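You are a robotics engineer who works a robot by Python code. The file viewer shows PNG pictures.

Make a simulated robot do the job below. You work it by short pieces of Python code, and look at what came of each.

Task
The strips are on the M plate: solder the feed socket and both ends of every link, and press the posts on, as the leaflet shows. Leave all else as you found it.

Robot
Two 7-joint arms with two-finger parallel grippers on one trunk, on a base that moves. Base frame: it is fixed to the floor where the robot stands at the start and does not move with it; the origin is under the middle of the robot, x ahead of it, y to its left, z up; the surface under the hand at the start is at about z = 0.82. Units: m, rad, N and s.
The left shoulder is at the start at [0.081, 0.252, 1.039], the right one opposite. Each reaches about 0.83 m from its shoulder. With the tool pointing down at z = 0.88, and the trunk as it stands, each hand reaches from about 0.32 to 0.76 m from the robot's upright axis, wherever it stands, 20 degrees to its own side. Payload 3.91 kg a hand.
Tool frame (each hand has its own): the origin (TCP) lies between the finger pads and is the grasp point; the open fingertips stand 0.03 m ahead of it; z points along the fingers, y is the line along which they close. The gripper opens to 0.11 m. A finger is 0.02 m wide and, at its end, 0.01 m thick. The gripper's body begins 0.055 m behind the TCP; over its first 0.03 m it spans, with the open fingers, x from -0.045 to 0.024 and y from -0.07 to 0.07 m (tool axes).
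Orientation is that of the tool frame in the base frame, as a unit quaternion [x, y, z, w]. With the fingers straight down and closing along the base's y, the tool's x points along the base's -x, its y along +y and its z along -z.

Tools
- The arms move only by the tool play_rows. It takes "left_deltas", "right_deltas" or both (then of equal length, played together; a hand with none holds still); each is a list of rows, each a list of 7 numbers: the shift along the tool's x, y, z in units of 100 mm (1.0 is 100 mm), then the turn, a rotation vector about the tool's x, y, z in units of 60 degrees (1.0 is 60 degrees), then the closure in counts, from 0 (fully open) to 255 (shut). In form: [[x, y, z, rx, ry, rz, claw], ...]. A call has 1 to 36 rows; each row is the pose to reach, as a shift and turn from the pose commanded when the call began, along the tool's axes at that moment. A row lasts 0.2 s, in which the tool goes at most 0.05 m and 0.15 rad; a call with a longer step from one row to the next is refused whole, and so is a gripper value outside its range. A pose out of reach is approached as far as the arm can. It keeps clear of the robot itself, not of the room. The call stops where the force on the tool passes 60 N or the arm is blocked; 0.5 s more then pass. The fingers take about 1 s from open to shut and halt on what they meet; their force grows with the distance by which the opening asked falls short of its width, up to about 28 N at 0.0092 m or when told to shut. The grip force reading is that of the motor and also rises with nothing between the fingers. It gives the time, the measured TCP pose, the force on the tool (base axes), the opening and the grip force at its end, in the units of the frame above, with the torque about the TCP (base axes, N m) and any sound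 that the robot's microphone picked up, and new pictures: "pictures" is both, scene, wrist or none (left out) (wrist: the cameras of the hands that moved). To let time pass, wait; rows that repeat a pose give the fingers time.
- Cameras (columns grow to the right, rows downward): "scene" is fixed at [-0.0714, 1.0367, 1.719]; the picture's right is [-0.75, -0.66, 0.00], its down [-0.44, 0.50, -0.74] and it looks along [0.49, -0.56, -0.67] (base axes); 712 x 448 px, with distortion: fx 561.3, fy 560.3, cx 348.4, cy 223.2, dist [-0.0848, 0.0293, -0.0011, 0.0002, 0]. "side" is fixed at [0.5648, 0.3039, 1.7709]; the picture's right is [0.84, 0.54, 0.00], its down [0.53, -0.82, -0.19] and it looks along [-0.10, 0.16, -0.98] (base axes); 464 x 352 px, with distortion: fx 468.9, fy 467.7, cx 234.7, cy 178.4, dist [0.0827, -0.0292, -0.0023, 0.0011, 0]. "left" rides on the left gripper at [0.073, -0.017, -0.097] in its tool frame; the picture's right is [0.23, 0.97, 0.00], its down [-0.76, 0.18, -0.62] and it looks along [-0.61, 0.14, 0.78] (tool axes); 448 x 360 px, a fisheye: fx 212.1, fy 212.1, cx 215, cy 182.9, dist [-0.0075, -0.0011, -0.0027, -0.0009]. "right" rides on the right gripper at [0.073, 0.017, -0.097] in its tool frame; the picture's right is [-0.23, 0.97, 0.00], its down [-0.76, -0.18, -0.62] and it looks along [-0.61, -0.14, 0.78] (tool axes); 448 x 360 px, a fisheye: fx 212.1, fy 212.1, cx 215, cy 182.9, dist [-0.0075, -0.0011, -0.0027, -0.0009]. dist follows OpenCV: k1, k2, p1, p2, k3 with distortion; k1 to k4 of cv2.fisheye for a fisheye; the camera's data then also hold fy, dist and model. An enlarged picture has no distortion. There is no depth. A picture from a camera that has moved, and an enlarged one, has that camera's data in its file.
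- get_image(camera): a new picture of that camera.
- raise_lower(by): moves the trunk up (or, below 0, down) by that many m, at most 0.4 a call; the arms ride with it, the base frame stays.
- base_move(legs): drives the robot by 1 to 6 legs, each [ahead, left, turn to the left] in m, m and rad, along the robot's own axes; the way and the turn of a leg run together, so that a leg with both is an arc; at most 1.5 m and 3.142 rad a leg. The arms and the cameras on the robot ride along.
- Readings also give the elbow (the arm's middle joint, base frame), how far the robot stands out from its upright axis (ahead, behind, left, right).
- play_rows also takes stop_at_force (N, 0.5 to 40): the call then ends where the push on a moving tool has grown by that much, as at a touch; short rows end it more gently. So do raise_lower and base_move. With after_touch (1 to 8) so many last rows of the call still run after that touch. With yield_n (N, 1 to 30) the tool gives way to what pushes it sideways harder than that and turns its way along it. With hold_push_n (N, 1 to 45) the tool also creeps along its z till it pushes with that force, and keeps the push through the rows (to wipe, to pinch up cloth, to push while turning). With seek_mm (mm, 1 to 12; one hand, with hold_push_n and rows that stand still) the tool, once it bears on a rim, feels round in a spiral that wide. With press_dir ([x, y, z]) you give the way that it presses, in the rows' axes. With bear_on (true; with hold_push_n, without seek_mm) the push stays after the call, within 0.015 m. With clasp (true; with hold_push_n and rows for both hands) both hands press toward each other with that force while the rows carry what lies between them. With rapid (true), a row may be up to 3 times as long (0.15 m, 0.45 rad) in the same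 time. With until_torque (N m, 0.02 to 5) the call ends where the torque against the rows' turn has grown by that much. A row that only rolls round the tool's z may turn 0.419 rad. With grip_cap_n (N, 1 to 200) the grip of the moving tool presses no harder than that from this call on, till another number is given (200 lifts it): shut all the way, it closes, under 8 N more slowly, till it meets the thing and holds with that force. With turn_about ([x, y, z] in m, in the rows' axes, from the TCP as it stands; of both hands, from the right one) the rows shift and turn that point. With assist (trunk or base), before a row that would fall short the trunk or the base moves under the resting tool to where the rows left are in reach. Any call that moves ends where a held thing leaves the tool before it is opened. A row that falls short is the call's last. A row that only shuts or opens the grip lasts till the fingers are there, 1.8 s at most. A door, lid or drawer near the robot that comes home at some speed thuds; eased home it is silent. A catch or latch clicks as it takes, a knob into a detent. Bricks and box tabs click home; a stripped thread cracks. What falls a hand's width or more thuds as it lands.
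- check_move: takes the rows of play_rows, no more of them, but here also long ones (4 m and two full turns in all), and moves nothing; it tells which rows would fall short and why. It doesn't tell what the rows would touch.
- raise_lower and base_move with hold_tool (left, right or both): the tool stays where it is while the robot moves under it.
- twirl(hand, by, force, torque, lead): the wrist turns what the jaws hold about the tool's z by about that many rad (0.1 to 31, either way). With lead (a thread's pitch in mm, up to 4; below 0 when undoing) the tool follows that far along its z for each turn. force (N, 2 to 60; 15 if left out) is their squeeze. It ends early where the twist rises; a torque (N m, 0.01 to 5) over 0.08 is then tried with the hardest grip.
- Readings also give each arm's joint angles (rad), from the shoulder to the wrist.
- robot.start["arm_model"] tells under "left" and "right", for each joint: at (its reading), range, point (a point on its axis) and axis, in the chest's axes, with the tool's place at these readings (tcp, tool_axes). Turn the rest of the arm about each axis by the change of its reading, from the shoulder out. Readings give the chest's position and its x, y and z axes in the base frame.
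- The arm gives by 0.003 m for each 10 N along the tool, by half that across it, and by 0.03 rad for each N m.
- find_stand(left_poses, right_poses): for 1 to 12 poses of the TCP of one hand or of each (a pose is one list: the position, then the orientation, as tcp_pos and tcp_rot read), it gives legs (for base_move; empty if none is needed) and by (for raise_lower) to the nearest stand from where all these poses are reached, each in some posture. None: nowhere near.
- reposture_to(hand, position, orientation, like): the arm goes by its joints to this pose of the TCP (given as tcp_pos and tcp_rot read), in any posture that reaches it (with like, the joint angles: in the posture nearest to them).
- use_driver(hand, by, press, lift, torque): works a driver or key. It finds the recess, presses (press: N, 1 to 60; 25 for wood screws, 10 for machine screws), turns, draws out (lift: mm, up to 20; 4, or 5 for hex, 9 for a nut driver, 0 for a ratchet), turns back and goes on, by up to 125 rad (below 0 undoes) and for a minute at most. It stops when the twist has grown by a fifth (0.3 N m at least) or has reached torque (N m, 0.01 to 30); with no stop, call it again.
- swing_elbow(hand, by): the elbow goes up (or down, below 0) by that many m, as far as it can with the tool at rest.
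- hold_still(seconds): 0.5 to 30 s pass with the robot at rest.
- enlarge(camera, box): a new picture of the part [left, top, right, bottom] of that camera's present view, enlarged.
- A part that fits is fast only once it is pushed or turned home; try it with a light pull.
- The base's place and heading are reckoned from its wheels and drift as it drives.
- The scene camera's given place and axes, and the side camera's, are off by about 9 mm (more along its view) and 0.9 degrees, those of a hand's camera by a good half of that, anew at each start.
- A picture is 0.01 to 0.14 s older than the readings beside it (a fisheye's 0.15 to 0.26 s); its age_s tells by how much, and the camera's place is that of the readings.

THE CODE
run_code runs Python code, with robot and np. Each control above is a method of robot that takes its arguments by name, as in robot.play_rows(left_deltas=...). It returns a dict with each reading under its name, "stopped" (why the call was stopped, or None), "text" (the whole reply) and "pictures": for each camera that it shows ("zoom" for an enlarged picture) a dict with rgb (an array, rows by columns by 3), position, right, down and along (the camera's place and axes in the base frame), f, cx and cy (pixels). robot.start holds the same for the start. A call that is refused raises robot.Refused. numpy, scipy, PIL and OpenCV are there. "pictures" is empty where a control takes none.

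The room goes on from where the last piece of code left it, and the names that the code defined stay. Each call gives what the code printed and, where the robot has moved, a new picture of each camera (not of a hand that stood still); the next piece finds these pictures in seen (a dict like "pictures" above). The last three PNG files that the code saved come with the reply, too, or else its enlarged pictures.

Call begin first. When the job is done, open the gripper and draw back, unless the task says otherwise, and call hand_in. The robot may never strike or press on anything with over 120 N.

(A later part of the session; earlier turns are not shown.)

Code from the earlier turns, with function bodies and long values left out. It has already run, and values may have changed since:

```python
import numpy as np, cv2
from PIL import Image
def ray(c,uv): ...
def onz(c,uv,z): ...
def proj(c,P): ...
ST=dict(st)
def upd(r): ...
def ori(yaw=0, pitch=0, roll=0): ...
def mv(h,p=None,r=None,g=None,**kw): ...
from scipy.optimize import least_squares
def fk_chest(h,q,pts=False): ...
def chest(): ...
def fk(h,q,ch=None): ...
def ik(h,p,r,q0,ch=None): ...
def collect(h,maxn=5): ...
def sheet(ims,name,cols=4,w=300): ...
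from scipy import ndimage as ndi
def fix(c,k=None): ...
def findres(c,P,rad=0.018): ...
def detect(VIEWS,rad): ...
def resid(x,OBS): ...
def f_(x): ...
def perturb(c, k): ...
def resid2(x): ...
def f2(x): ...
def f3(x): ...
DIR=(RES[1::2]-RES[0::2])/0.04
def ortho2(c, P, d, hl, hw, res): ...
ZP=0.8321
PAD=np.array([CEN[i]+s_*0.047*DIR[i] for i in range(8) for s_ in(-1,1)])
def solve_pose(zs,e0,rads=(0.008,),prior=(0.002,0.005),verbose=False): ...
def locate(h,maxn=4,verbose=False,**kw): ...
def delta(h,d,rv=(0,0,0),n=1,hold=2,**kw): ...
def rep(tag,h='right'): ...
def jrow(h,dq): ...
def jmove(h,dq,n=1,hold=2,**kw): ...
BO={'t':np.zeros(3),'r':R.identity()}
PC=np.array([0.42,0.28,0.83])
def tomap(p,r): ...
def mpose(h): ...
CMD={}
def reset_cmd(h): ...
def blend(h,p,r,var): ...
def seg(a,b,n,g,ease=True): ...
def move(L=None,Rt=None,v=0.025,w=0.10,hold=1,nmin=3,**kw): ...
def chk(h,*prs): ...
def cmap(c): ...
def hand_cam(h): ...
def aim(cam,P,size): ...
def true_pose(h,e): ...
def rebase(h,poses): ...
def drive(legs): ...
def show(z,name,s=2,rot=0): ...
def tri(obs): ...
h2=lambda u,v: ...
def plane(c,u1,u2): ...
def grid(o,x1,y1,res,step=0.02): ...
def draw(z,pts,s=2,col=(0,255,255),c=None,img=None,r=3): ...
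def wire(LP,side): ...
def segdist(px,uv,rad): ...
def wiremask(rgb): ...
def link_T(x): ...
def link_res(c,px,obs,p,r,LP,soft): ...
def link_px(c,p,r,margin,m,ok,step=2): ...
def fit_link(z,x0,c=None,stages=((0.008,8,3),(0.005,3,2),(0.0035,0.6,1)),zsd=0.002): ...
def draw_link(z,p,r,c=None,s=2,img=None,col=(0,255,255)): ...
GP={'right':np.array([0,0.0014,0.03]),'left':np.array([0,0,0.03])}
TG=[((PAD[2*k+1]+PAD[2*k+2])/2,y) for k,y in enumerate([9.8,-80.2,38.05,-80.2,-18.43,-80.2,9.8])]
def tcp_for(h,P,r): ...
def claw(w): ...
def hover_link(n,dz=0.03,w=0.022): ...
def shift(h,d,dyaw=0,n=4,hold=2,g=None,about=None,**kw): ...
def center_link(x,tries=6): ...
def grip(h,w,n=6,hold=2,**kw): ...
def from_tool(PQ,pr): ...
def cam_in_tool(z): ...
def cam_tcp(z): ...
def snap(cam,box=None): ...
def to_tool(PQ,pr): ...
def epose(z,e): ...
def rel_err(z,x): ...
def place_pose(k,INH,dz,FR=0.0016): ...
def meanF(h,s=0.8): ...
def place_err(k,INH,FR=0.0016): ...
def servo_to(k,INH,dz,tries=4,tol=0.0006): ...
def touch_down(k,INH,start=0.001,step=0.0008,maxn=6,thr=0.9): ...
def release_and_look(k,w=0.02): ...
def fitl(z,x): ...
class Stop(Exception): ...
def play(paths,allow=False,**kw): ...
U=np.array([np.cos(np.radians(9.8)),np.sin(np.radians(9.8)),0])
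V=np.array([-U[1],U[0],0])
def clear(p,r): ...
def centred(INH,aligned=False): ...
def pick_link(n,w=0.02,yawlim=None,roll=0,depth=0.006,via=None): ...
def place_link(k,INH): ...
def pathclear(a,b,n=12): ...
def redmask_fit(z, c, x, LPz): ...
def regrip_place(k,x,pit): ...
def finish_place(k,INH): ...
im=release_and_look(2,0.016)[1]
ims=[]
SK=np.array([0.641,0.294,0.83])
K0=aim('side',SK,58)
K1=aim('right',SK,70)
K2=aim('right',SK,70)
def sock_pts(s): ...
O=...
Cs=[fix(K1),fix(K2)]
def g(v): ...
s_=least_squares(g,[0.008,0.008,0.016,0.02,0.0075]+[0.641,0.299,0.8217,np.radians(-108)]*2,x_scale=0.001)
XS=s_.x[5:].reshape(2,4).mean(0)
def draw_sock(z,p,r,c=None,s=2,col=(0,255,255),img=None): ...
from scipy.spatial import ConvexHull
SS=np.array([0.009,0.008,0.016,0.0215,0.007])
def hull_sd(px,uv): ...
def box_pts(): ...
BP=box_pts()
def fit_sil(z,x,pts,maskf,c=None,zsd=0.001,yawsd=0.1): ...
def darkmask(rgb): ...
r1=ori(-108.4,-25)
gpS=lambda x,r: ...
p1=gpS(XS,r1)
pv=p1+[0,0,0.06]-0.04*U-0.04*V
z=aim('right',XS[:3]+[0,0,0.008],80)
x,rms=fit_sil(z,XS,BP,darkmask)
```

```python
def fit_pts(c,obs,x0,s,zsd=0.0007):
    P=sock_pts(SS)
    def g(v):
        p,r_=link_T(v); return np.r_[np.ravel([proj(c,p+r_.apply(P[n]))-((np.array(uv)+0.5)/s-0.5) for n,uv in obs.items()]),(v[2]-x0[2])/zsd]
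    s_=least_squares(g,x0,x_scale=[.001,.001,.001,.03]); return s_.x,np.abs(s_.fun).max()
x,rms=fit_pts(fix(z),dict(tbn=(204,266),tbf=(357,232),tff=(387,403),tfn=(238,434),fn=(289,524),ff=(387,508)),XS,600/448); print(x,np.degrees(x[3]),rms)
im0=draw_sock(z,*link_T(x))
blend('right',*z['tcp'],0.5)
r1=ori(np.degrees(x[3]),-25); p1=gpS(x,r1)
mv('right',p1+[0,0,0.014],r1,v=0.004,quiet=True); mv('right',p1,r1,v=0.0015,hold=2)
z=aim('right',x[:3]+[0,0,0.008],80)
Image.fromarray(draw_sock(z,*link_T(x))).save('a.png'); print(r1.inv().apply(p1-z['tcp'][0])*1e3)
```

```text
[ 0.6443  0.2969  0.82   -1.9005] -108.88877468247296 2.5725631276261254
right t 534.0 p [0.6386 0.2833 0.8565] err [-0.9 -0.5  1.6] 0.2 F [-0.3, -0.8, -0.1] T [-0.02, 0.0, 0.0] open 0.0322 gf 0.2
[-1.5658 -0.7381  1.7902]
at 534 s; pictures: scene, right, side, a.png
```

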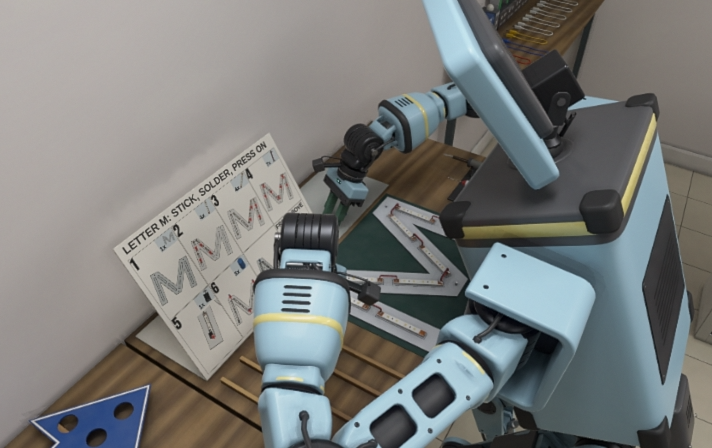

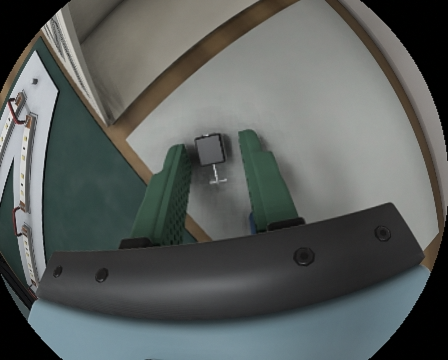

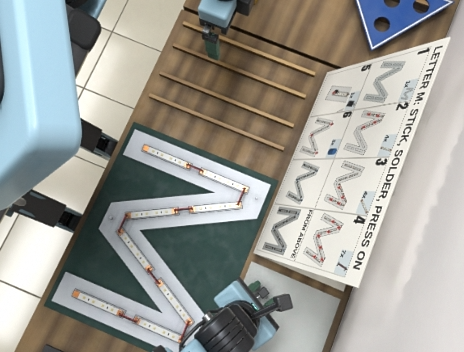

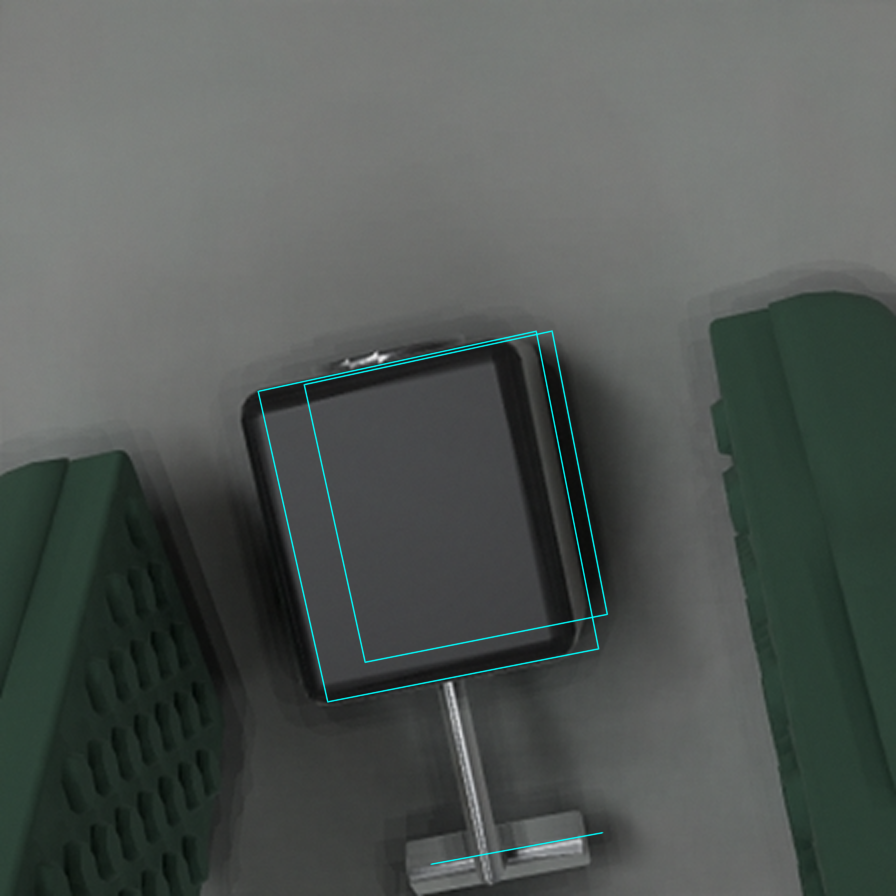

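```python
x[2]=0.8212
x,rms=fit_pts(fix(z),dict(tbn=(238,398),tbf=(517,338),tff=(580,651),tfn=(308,706),fn=(410,869),ff=(588,837)),x,2,zsd=0.0003); print(x,np.degrees(x[3]),rms)
d=gpS(x,z['tcp'][1])-z['tcp'][0]; print(r1.inv().apply(d)*1e3)
shift('right',d*[1,1,0.6],n=5)
z=aim('right',x[:3]+[0,0,0.008],80); INS=to_tool(z['tcp'],link_T(x))
grip('right',0.0,n=6,hold=3)
shift('right',np.array([0,0,0.012]),n=5); shift('right',np.array([0,0,0.04])-0.01*U-0.005*V,n=7); print(ST['right_opening'])
p=INS[0].copy(); p[1]=GP['right'][1]; INS=(p,ori(0,-25).inv())
z2=aim('right',from_tool(mpose('right'),INS)[0]+from_tool(mpose('right'),INS)[1].apply([0.008,0,0.008]),80)
Image.fromarray(draw_sock(z2,*from_tool(z2['tcp'],INS))).save('a.png')
```

```text
[ 0.6433  0.2972  0.8208 -1.9   ] -108.86046154138359 1.697571753578984
[-1.1352 -1.7771  0.9963]
right t 538.3 p [0.6367 0.2844 0.8549] err [-0.9  0.6  0.9] 0.3 F [-0.9, -0.3, 0.0] T [-0.02, 0.02, 0.01] open 0.0148 gf 28.0
0.0148
at 542 s; pictures: scene, right, side, a.png
```

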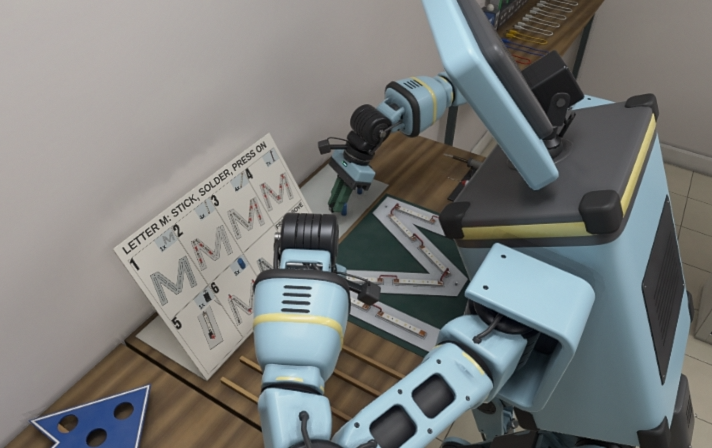

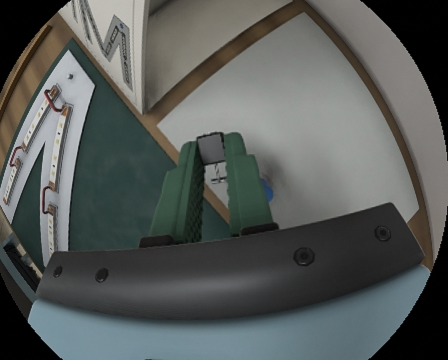

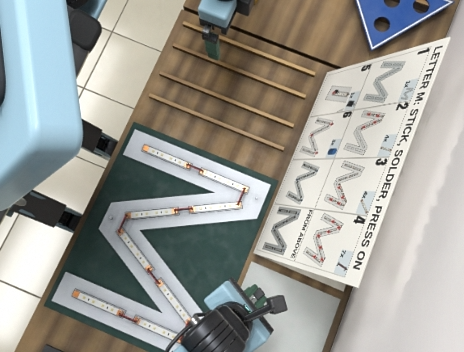

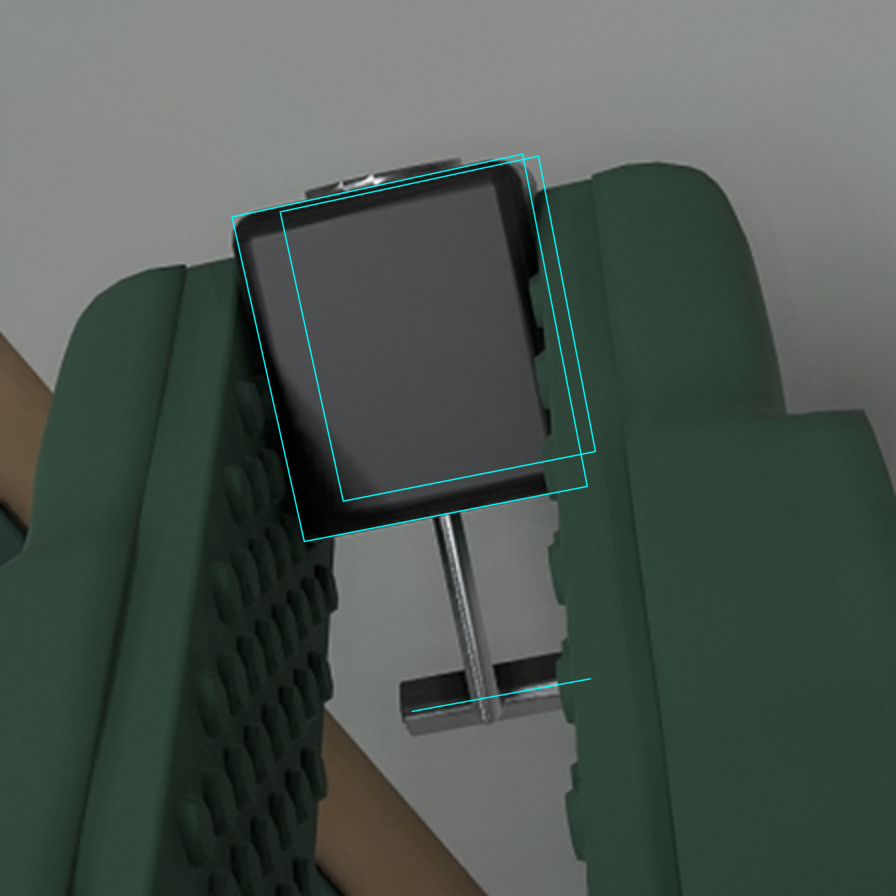

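```python
INS=(INS[0]+[0,-0.0004,0],INS[1])
TG.append((PAD[0]-0.0215*U-[0,0,0.007],9.8))
mv('right',CMD['right'][0]-0.04*V-0.04*U+[0,0,0.02],v=0.012,quiet=True)
mv('right',[0.48,0.25,0.93],quiet=True)
pa=place_pose(7,INS,0.06); pm=(np.array([0.38,0.34,0.93]),pa[1])
t=chk('right',pm,pa,place_pose(7,INS,0)); print(t)
if 'every' in t:
    mv('right',*pm,quiet=True); mv('right',*pa,quiet=True); mv('right',*place_pose(7,INS,0.012),v=0.008,hold=3)
    e,zs=locate('right',verbose=True)
    zz=aim('right',PAD[0],90); sheet([draw(zz,PAD[:1],c=perturb(fix(zz),e),img=draw_sock(zz,*from_tool(zz['tcp'],INS)))],'a.png',1,600)
```

```text
every row is in reach
right t 552.8 p [0.2705 0.4163 0.8729] err [-2.3  0.5  0.2] 0.1 F [-0.1, 0.8, 0.2] T [0.02, 0.01, 0.05] open 0.0148 gf 28.0
pnp n 0 rms 9 e [0. 0. 0. 0. 0. 0.] sd [2. 2. 2. 5. 5. 5.]
at 553 s; pictures: scene, right, side, a.png
```

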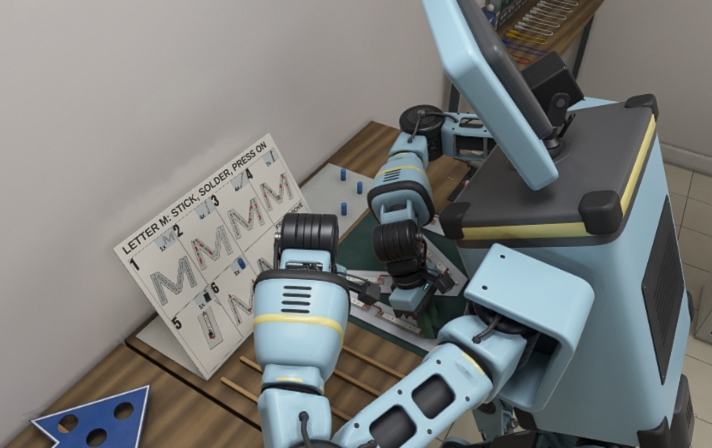

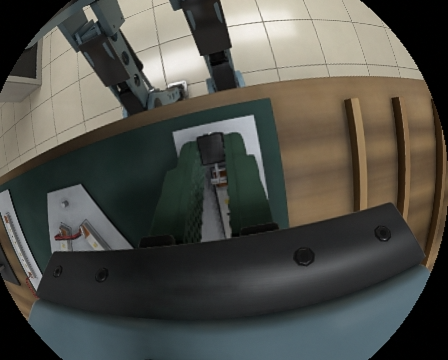

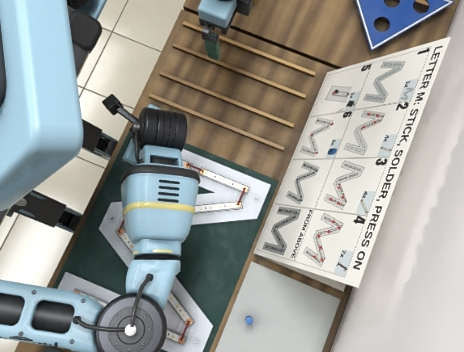

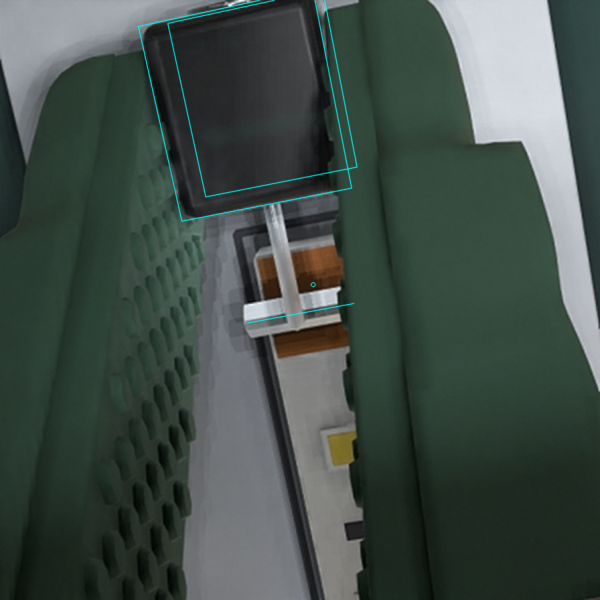

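```python
def padcorners(j):
    d=DIR[j//2]; n=np.array([-d[1],d[0],0]); return np.array([PAD[j]+a*0.0055*d+b*0.0055*n for a,b in((-1,-1),(1,-1),(1,1),(-1,1))])
def pxs(uv,s): return (np.array(uv,float)+0.5)/s-0.5
c=fix(zz); q=onz(c,pxs([[259,258],[278,358]],600/448),ZP); off=(padcorners(0)[:2]-q).mean(0); print((padcorners(0)[:2]-q)*1e3)
blend('right',zz['tcp'][0]+off,zz['tcp'][1],0.3)
mv('right',*place_pose(7,INS,0.003),v=0.0012,hold=3)
zz=aim('right',PAD[0],60); im=draw(zz,padcorners(0),img=draw_sock(zz,*from_tool(zz['tcp'],INS))); Image.fromarray(im).save('a.png')
print((from_tool(zz['tcp'],INS)[0]-TG[7][0]-[0,0,0.0016])*1e3)
show(aim('scene',PAD[0],30),'b.png',1)
```

```text
[[-1.4683 -0.5164  0.    ]
 [-2.0046 -0.3751  0.    ]]
right t 555.1 p [0.2729 0.4165 0.8633] err [ 0.1  0.7 -0.4] 0.1 F [-0.3, 0.3, 0.3] T [0.03, -0.02, -0.02] open 0.0148 gf 27.5
[0.3889 1.6258 4.7293]
at 555 s; pictures: scene, right, side, a.png, b.png
```

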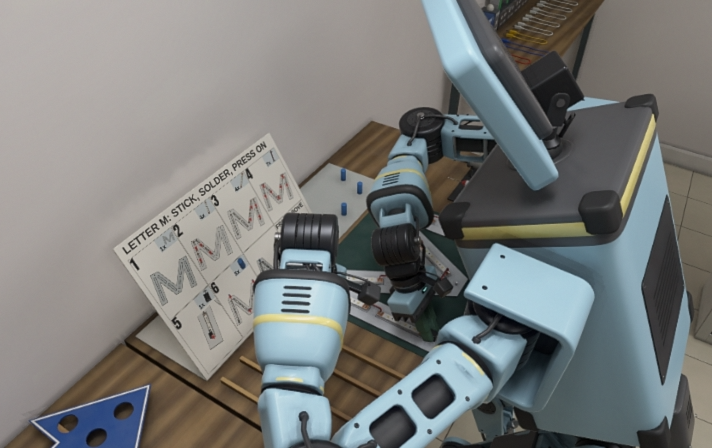

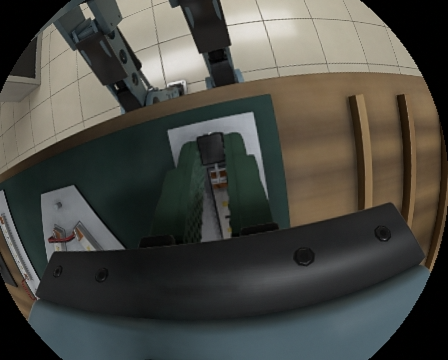

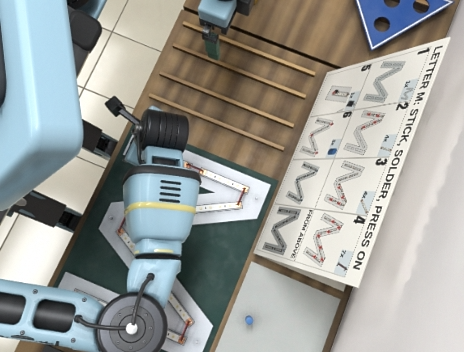

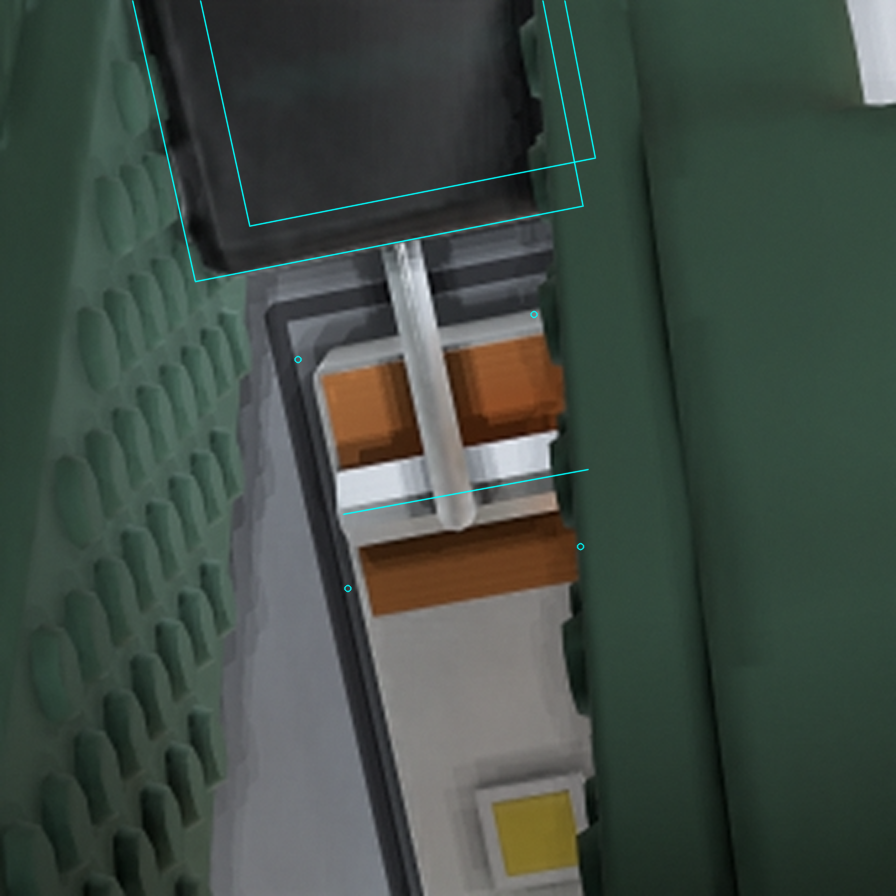

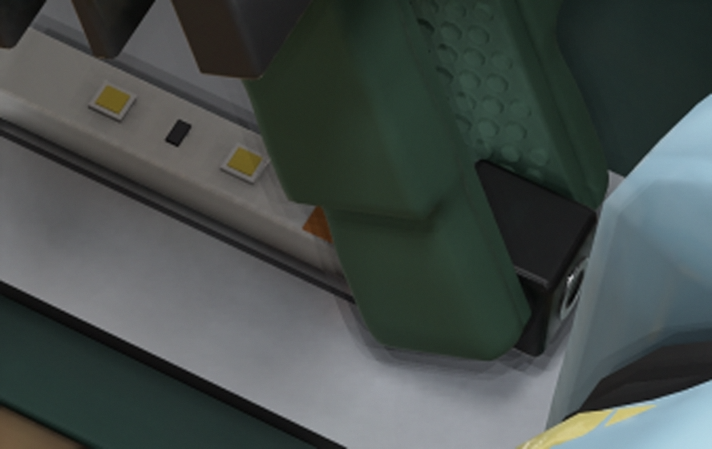

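```python
c=fix(zz); q=onz(c,pxs([[322,375],[373,616]],2),ZP); off=(padcorners(0)[:2]-q).mean(0); print((padcorners(0)[:2]-q)*1e3)
d=TG[7][0]+[0,0,0.0016]-(from_tool(zz['tcp'],INS)[0]+off); print(d*1e3)
F0=meanF('right')
shift('right',np.array([d[0],d[1],-0.001]),n=3)
for i in range(8):
    shift('right',np.array([0,0,-0.0008]),n=3); F=meanF('right')-F0; print(F.round(1),ST['right_ft_torque'])
    if F[2]>1.0: break
zz=aim('right',PAD[0],60); sheet([draw(zz,padcorners(0),img=draw_sock(zz,*from_tool(zz['tcp'],INS)))],'a.png',1,600)
```

```text
[[-0.762  -1.0944  0.    ]
 [-1.3595 -1.1471  0.    ]]
[ 0.6718 -0.5051 -4.7293]
[-0.1  0.   0.1] [0.02, 0.0, 0.0]
[ 0.  -0.2  0.2] [-0.03, -0.01, 0.02]
[-0.3  0.2 -0.1] [-0.02, -0.03, -0.02]
[-0.3 -0.   0.3] [-0.01, 0.04, -0.01]
[-0.1 -0.1  0.1] [0.01, -0.02, 0.0]
[ 0.  -0.1  2.7] [0.01, 0.07, -0.02]
at 568 s; pictures: scene, right, side, a.png
```

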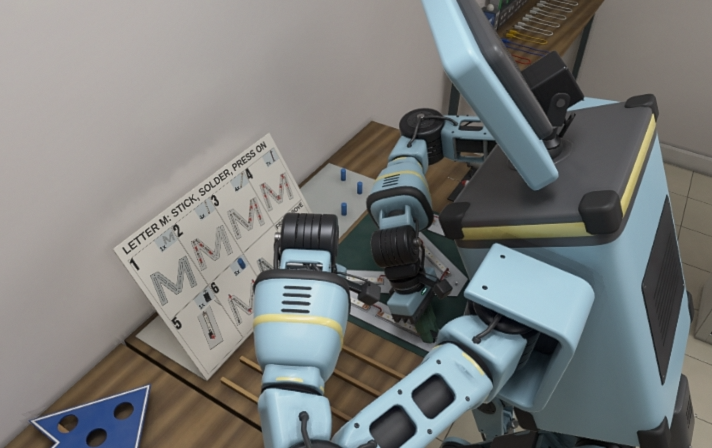

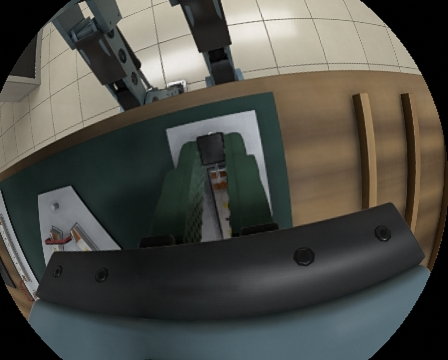

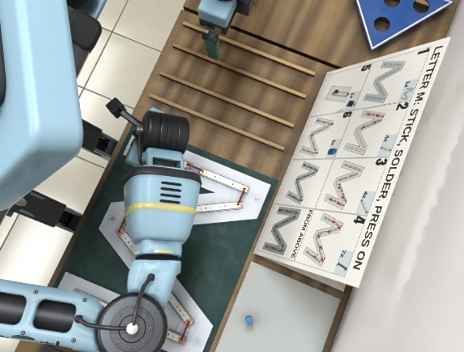

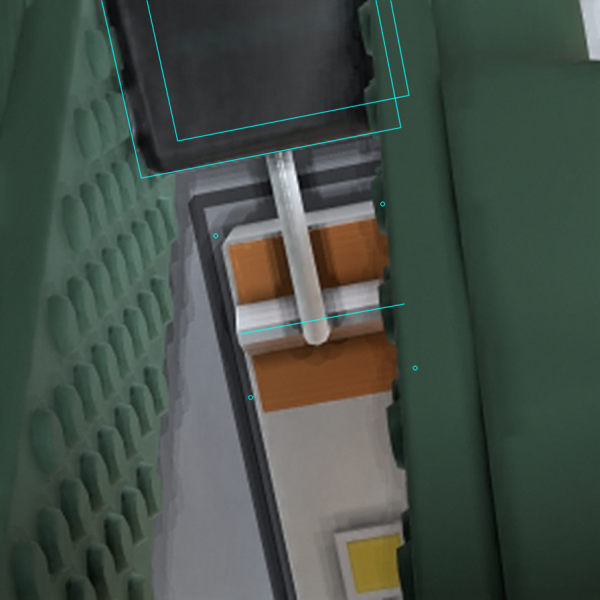

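```python
grip('right',0.032,n=8,hold=1,quiet=True); shift('right',np.array([0,0,0.035]),n=9)
mv('right',[0.40,0.30,0.95],ori(10),claw(0.11),quiet=True)
mv('right',[0.45,-0.03,0.99],ori(10),hold=3,quiet=True)
sheet([aim('scene',PAD[0]-0.01*U,30)['rgb'],aim('side',PAD[0]-0.01*U,40)['rgb']],'a.png',2,560)
I1=snap('right',[90,10,290,210]); show(I1,'b.png',2)
```

```text
at 579 s; pictures: scene, right, side, a.png, b.png
```

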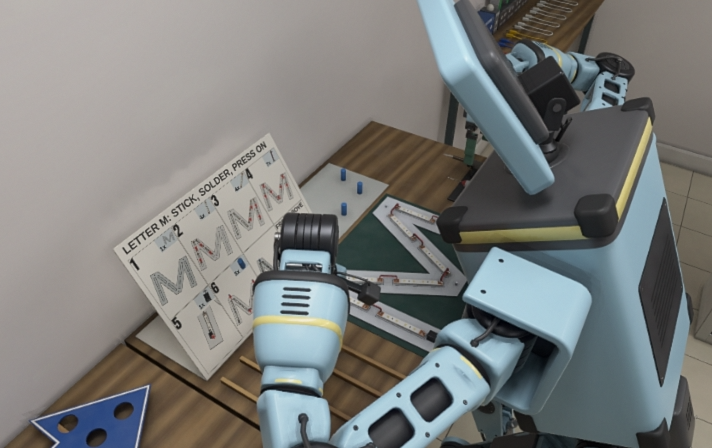

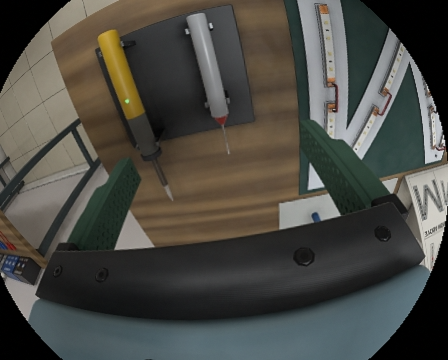

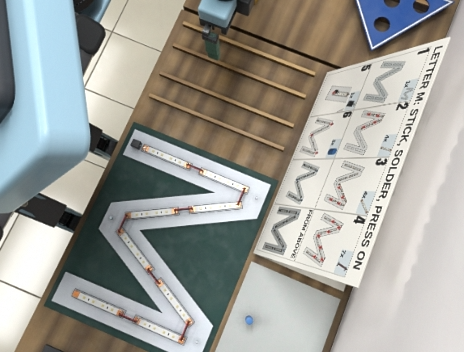

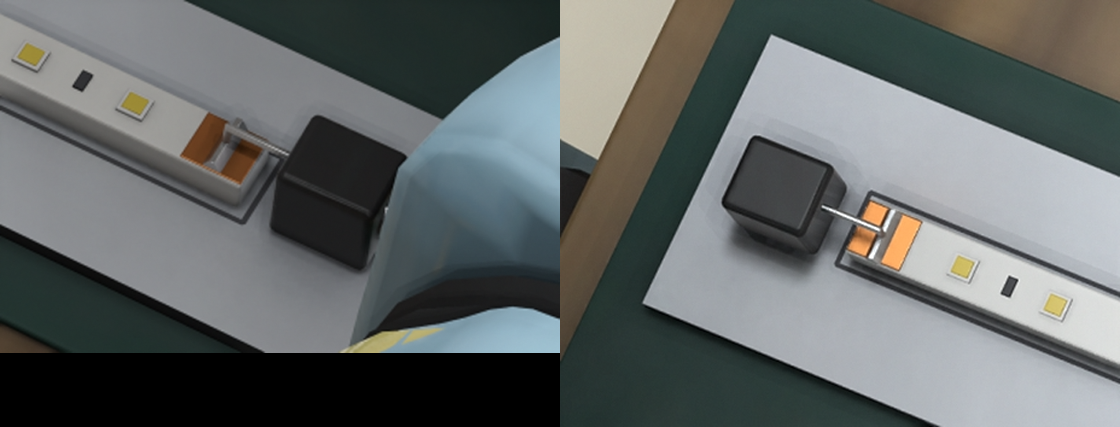

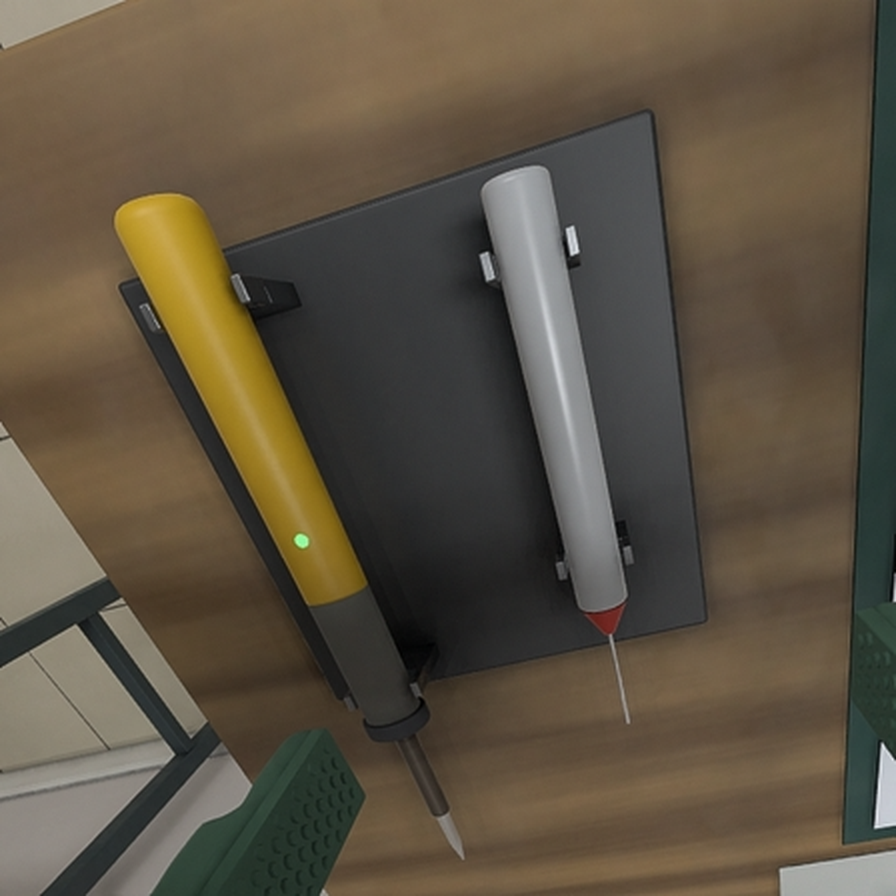

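```python
mv('right',[0.47,-0.16,0.99],ori(20),hold=3,quiet=True)
I2=aim('right',[0.45,-0.08,0.86],190); show(I2,'a.png',2)
mv('right',[0.46,0.05,0.96],ori(-80,15),hold=3,quiet=True)
I3=aim('right',[0.47,-0.07,0.86],170); show(I3,'b.png',2)
```

```text
at 585 s; pictures: scene, right, side, a.png, b.png
```

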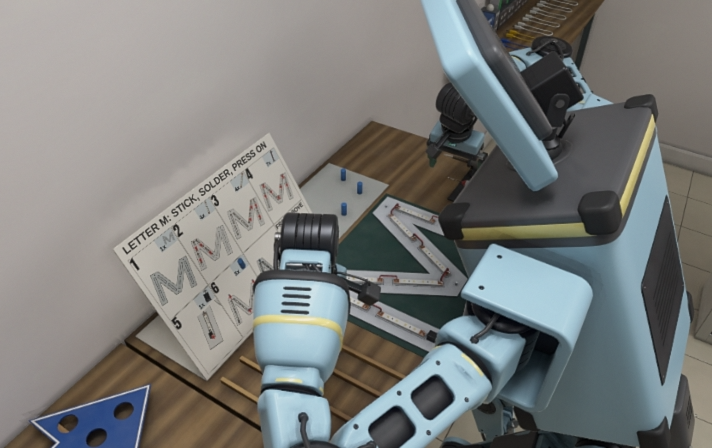

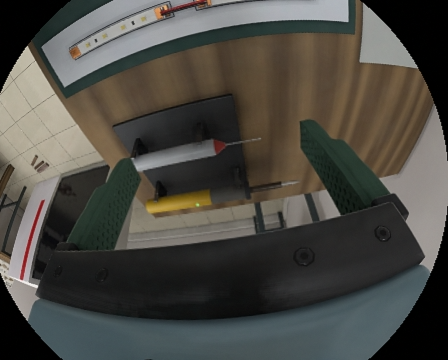

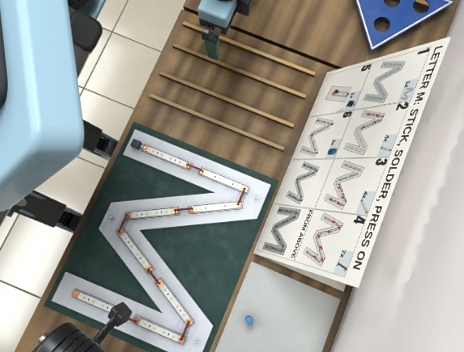

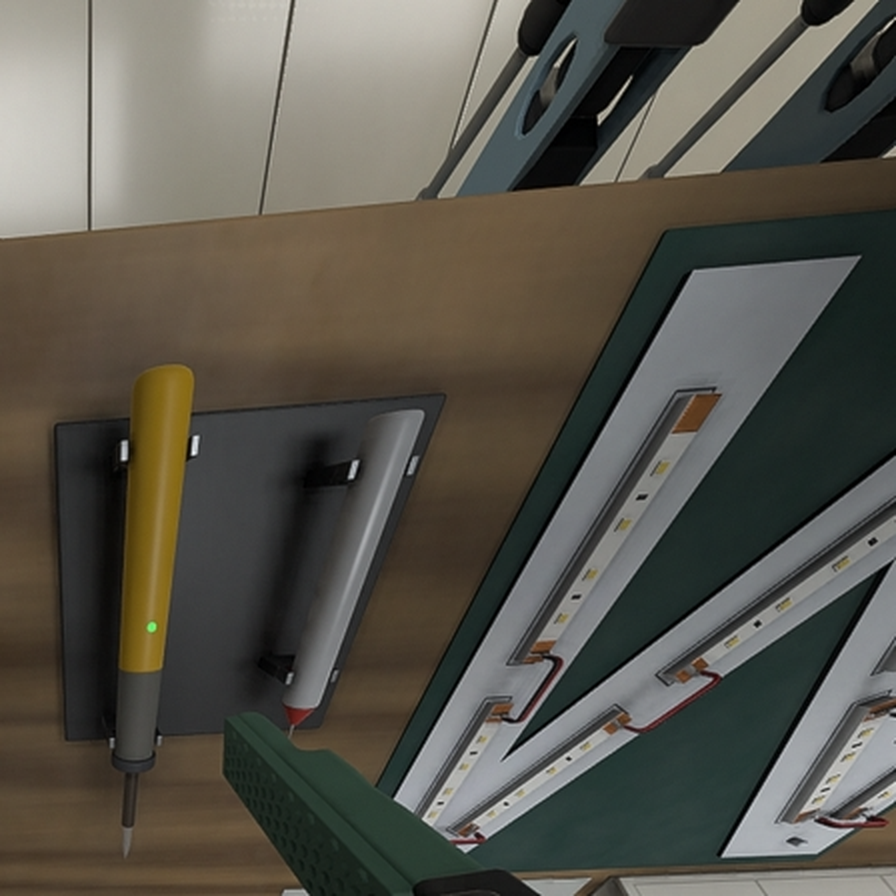

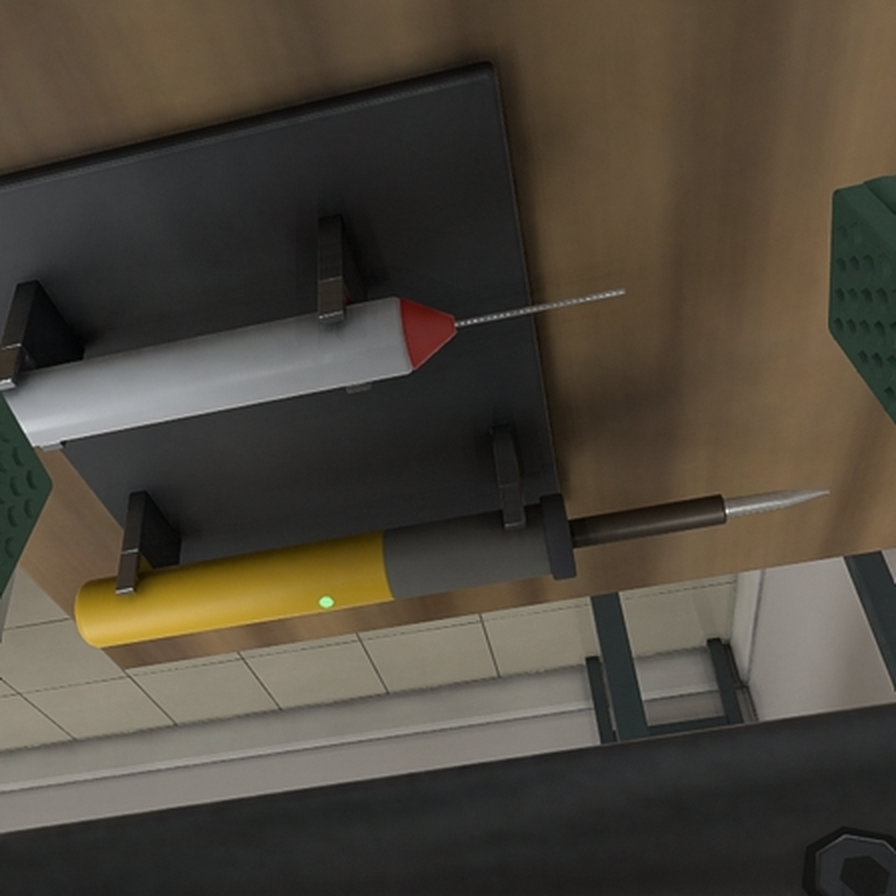

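```python
a,b,c=fix(I1),fix(I2),fix(I3)
def T(name,*o):
    P,e=tri([(k,h2(*uv)) for k,uv in o]); print(name,P,'u,v',round(P@U,4),round(P@V,4),e); return P
it=T('iron tip',(a,(463,859)),(b,(126,857)),(c,(829,492)))
ib=T('tip base',(a,(442,814)),(b,(128,826)),(c,(725,509)))
led=T('led',(a,(301,541)),(b,(152,627)),(c,(326,602)))
ir=T('iron rear',(a,(157,208)),(b,(164,376)),(c,(84,615)))
T('collar',(a,(397,718)),(b,(133,762)),(c,(559,536)))
T('rear fork L',(a,(241,288)),(b,(195,445)),(c,(125,585)))
T('rear fork R',(a,(149,317)),(b,(124,451)))
T('front fork L',(a,(417,689)),(b,(159,742)),(c,(514,522)))
pt=T('pen tip',(a,(628,723)),(c,(625,291)))
pn=T('pen nose',(a,(610,633)),(b,(293,725)),(c,(455,325)))
pr=T('pen rear',(a,(516,179)),(b,(399,417)))
T('pen rear fork L',(a,(572,240)),(b,(413,464)),(c,(6,378)))
T('pen rear fork R',(a,(488,266)),(b,(353,469)))
T('pen front fork L',(a,(628,554)),(b,(335,676)),(c,(331,312)))
T('rest corner',(a,(706,622)),(c,(492,66)))
def width(c,u1,u2,P): 
    d1,d2=ray(c,h2(*u1))[0],ray(c,h2(*u2))[0]; return np.linalg.norm(d1-d2)*np.linalg.norm(P-c['position'])
print('iron dia',width(c,(384,532),(394,599),led-[0,0,0.01]),'pen dia',width(c,(398,297),(412,370),pn-0.012*U))
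```

```text
iron tip [ 0.5832 -0.0947  0.8603] u,v 0.5586 -0.1926 [0.53, 1.03, 1.1]
tip base [ 0.5548 -0.0997  0.8607] u,v 0.5298 -0.1926 [0.08, 0.3, 0.28]
led [ 0.4343 -0.1189  0.8715] u,v 0.4077 -0.1911 [0.43, 0.56, 0.95]
iron rear [ 0.3556 -0.1336  0.8611] u,v 0.3277 -0.1922 [0.41, 0.35, 0.32]
collar [ 0.5065 -0.1081  0.8605] u,v 0.4807 -0.1928 [1.35, 0.96, 0.41]
rear fork L [ 0.3723 -0.1173  0.862 ] u,v 0.3469 -0.179 [0.5, 0.65, 0.94]
rear fork R [ 0.3768 -0.1442  0.8639] u,v 0.3468 -0.2062 [0.12, 0.12]
front fork L [ 0.4922 -0.0966  0.8625] u,v 0.4686 -0.1789 [0.51, 0.22, 0.34]
pen tip [ 0.5141 -0.0152  0.858 ] u,v 0.504 -0.1025 [0.57, 0.57]
pen nose [ 0.4751 -0.0215  0.8585] u,v 0.4645 -0.1021 [0.55, 0.23, 0.77]
pen rear [ 0.3549 -0.0416  0.8595] u,v 0.3427 -0.1014 [0.1, 0.1]
pen rear fork L [ 0.3674 -0.0282  0.8597] u,v 0.3572 -0.0903 [0.58, 1.03, 1.52]
pen rear fork R [ 0.3708 -0.051   0.8603] u,v 0.3567 -0.1133 [0.02, 0.02]
pen front fork L [ 0.4469 -0.0141  0.86  ] u,v 0.4379 -0.09 [0.61, 0.6, 0.88]
rest corner [0.4868 0.0203 0.8222] u,v 0.4832 -0.0628 [0.3, 0.3]
iron dia 0.021027539716488675 pen dia 0.017130766000680708
at 585 s; pictures: none, as the robot has not moved
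```

```python
def uvz(u,v,z): return u*U+v*V+[0,0,z]
def base_uv():
    x,y,t=ST['robot x, y, heading']; p=np.array([x,y,0]); return p@U,p@V,np.degrees(t)
def drive_to(u,v,order='uv'):
    x,y,t=ST['robot x, y, heading']; d=uvz(u,v,0)-[x,y,0]; a=d@[np.cos(t),np.sin(t),0]; b=d@[-np.sin(t),np.cos(t),0]
    legs=[[float(a),0.,0.],[0.,float(b),0.]] if a<0 else [[0.,float(b),0.],[float(a),0.,0.]]
    legs=[l for l in legs if abs(l[0])+abs(l[1])>0.008]
    r=drive(legs); print('base u,v',base_uv()); assert not r['stopped']
move(L=(uvz(0.47,0.47,1.03),ori(10)),Rt=(uvz(0.47,0.05,1.03),ori(-20)),quiet=True)
drive_to(0.02,-0.04)
rebase('left',[(uvz(0.44,0.16,0.96),ori(10)),(uvz(0.47,0.12,0.95),ori(20)),(uvz(0.45,0.18,0.95),ori(30))])
mv('left',uvz(0.45,0.12,0.95),ori(20),255,hold=5,quiet=True)
FC=aim('left',mpose('left')[0]-[0,0,0.02],90); p,r_=FC['tcp']
pts=[p+r_.apply([x,y,z_]) for x in(0.01,) for y in(-0.01,0,0.01) for z_ in(0.03,)]+[p+r_.apply([0.01,0,z_]) for z_ in(0.02,0.01,0,-0.01)]
sheet([draw(FC,pts)],'a.png',1,600)
```

```text
None [0.025, -0.0318, 0.166]
base u,v (np.float64(0.01922253538860742), np.float64(-0.0355912086509258), np.float64(9.511099399171666))
pnp n 9 rms 0.035 e [ 1.24  5.15 -0.12  0.73  2.2   5.55] sd [0.07 0.11 0.05 0.71 0.49 0.19]
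pnp n 9 rms 0.024 e [-0.59  7.06 -1.82  0.16 -1.57  5.49] sd [0.07 0.03 0.04 0.24 0.51 0.13]
pnp n 11 rms 0.027 e [ 0.46  5.82  0.09 -2.38 -3.45  6.77] sd [0.09 0.04 0.05 0.22 0.71 0.14]
BO [-0.5418  5.6572 -0.1486] 5.6696882676227816
at 597 s; pictures: scene, right, left, side, a.png
```

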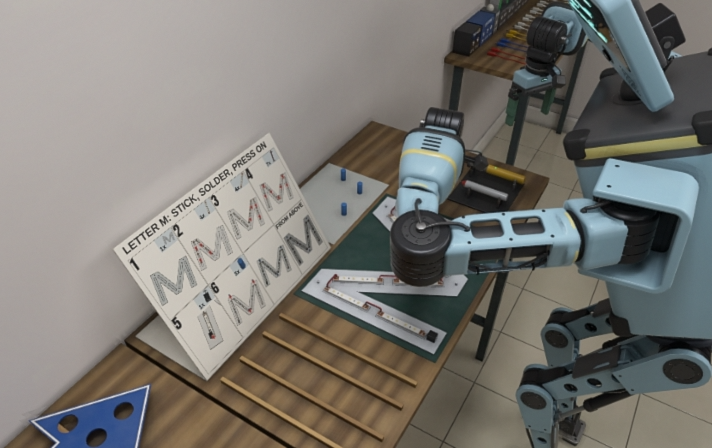

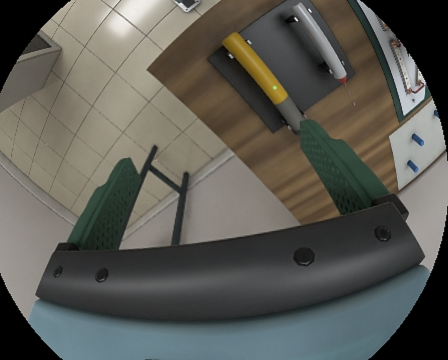

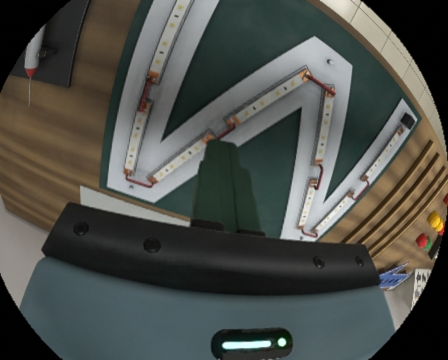

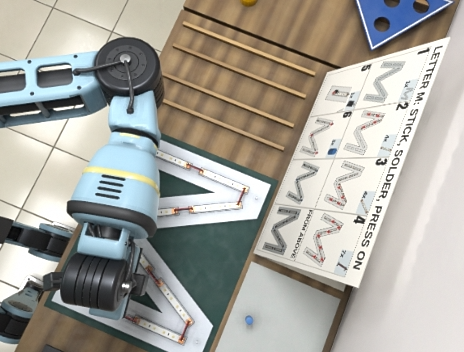

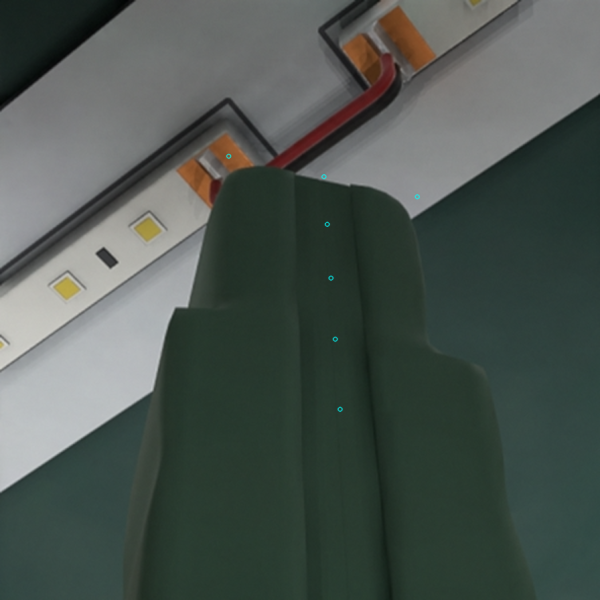

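```python
GP['left']=np.array([0,-0.0001,0.03])
def tori(psi,el): return ori(psi+180,el-45)
IRON=dict(v=-0.1925,z=0.8605,ug=0.443,tip=0.559,r=0.0107); PEN=dict(v=-0.102,z=0.8585,ug=0.410,tip=0.504,r=0.0087)
def grasp_pose(h,Tl,z0=0.018):
    r=tori(9.8,0); return uvz(Tl['ug'],Tl['v'],Tl['z'])-r.apply([GP[h][0],GP[h][1],z0]),r
mv('left',uvz(0.45,0.14,0.99),ori(20),claw(0.04),quiet=True)
pl,rl=grasp_pose('left',PEN); pr_,rr=grasp_pose('right',IRON)
print(chk('left',(uvz(0.45,0.1,0.99),ori(100)),(uvz(0.45,0.05,0.97),ori(189.8,-30)),(pl+[0,0,0.08],rl),(pl,rl)))
print(chk('right',(uvz(0.47,-0.28,1.0),ori(-100)),(uvz(0.47,-0.25,0.97),ori(-170.2,-30)),(pr_+[0,0,0.08],rr),(pr_,rr)))
for h,(p,r_) in(('left',(pl,rl)),('right',(pr_,rr))):
    q0=np.array(ST[h+'_joint angles']); q0[6]+=(-3.0 if h=='left' else 2.6); q,e1,e2=ik(h,p,r_,q0); print(h,q,e1,e2,fk(h,q)[2][[3,5]])
```

```text
left hand would fall short: row 2, 3, 4 (row 2: joint 1, 7 at its end (1 is at the shoulder); short by 0.044 m and 1.344 rad; another posture of the arm reaches the last pose; with assist the robot looks for a place from which the rows are in reach)
right hand would fall short: row 3, 4 (row 3: joint 4 at its end (1 is at the shoulder); short by 0.033 m and 0.157 rad; another posture of the arm reaches the last pose; with assist the robot looks for a place from which the rows are in reach)
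left [ 1.8825 -0.0537 -1.8441  2.0544  0.6292 -1.8582 -1.0344] 4.0005493491911613e-07 3.782327052524705e-06 [[ 0.3721  0.2328  1.0586]
 [ 0.2764 -0.0558  1.0055]]
right [ 1.8959  0.7099 -1.9101  2.4633 -2.7477  1.621   1.8624] 0.005866458594408047 0.013178675872412383 [[ 0.4231 -0.4204  1.0707]
 [ 0.3285 -0.134   1.0052]]
at 598 s; pictures: scene, left, side
```

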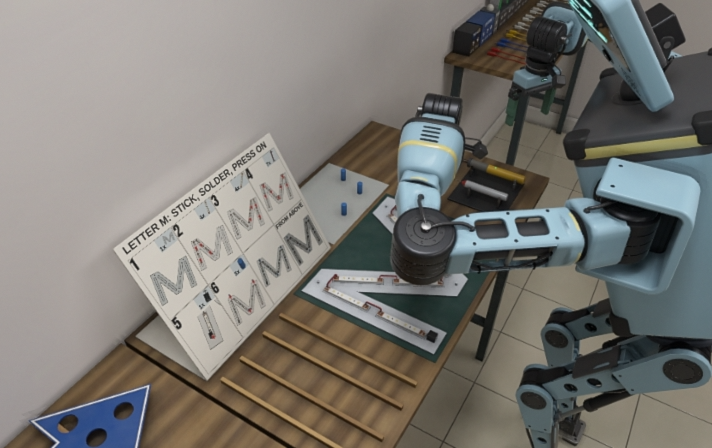

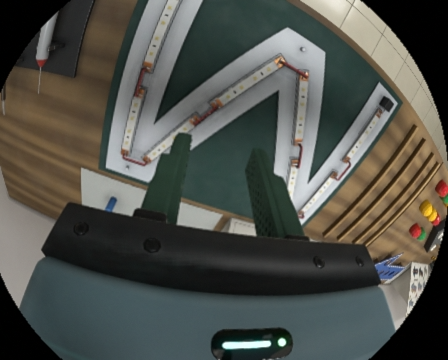

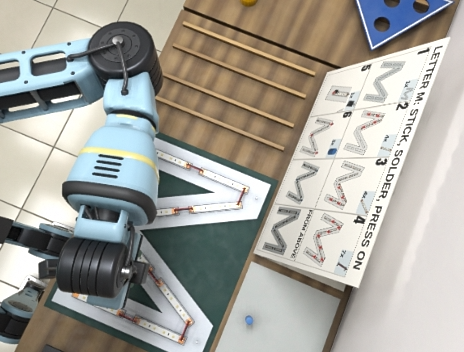

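```python
mv('left',uvz(0.45,0.2,1.08),ori(40),quiet=True)
drive_to(-0.07,-0.036)
print(ST['left_joint angles'],ST['right_joint angles'],mpose('left')[0])
def repost(h,p,r,like):
    P=BO['r'].inv().apply(p-PC-BO['t'])+PC; Q=BO['r'].inv()*r
    o=upd(robot.reposture_to(hand=h,position=list(map(float,P)),orientation=list(map(float,Q.as_quat())),like=list(map(float,like))))
    reset_cmd(h); print(o['stopped'],ST[h+'_joint angles'],mpose(h)[0]); return o
q0=np.array(ST['left_joint angles']); q1=q0.copy(); q1[4]-=np.pi; q1[5]*=-1; q1[6]-=np.pi
tp=uvz(0.38,0.2,1.10); q,e1,e2=ik('left',tp,ori(100,-20),q1+[0,0,0,0,0,0,1.0]); print(q,e1,e2)
for s_ in np.linspace(0,1,7):
    p,r_,P=fk('left',q0+(q-q0)*s_); print(p@U,p@V,p[2],clear(p,r_))
```

```text
None [-0.0659, -0.0456, 0.165]
base u,v (np.float64(-0.07269993367203308), np.float64(-0.0337177941758056), np.float64(9.453803619658583))
[2.18, 0.892, -1.316, 2.018, 1.815, -1.854, 1.702] [2.183, 0.981, -1.419, 2.358, -1.321, 1.703, -1.229] [0.3233 0.2584 1.0821]
[ 2.1037  1.0121 -1.2085  1.9258 -1.1863  1.6553 -0.5611] 5.6559174276387333e-08 8.471719524470169e-07
0.3617134588613011 0.19429916716398812 1.0805783781918552 (np.float64(0.417), np.float64(0.342), np.float64(-0.033))
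0.48541036096033485 0.14915553283003896 1.1365518406904813 (np.float64(0.365), np.float64(0.307), np.float64(-0.026))
0.5300400115392887 0.11836916429384702 1.2567786455434187 (np.float64(0.329), np.float64(0.31), np.float64(-0.043))
0.47436036592540565 0.08068547047954049 1.3354633538495486 (np.float64(0.336), np.float64(0.334), np.float64(-0.053))
0.39120550929553055 0.05320289983312741 1.301880127168566 (np.float64(0.375), np.float64(0.388), np.float64(-0.049))
0.3597688324071699 0.08539553640809719 1.1894011171391847 (np.float64(0.41), np.float64(0.372), np.float64(-0.073))
0.3799999951360434 0.19999994954536782 1.1000000250920756 (np.float64(0.403), np.float64(0.318), np.float64(-0.087))
at 602 s; pictures: scene, right, left, side
```

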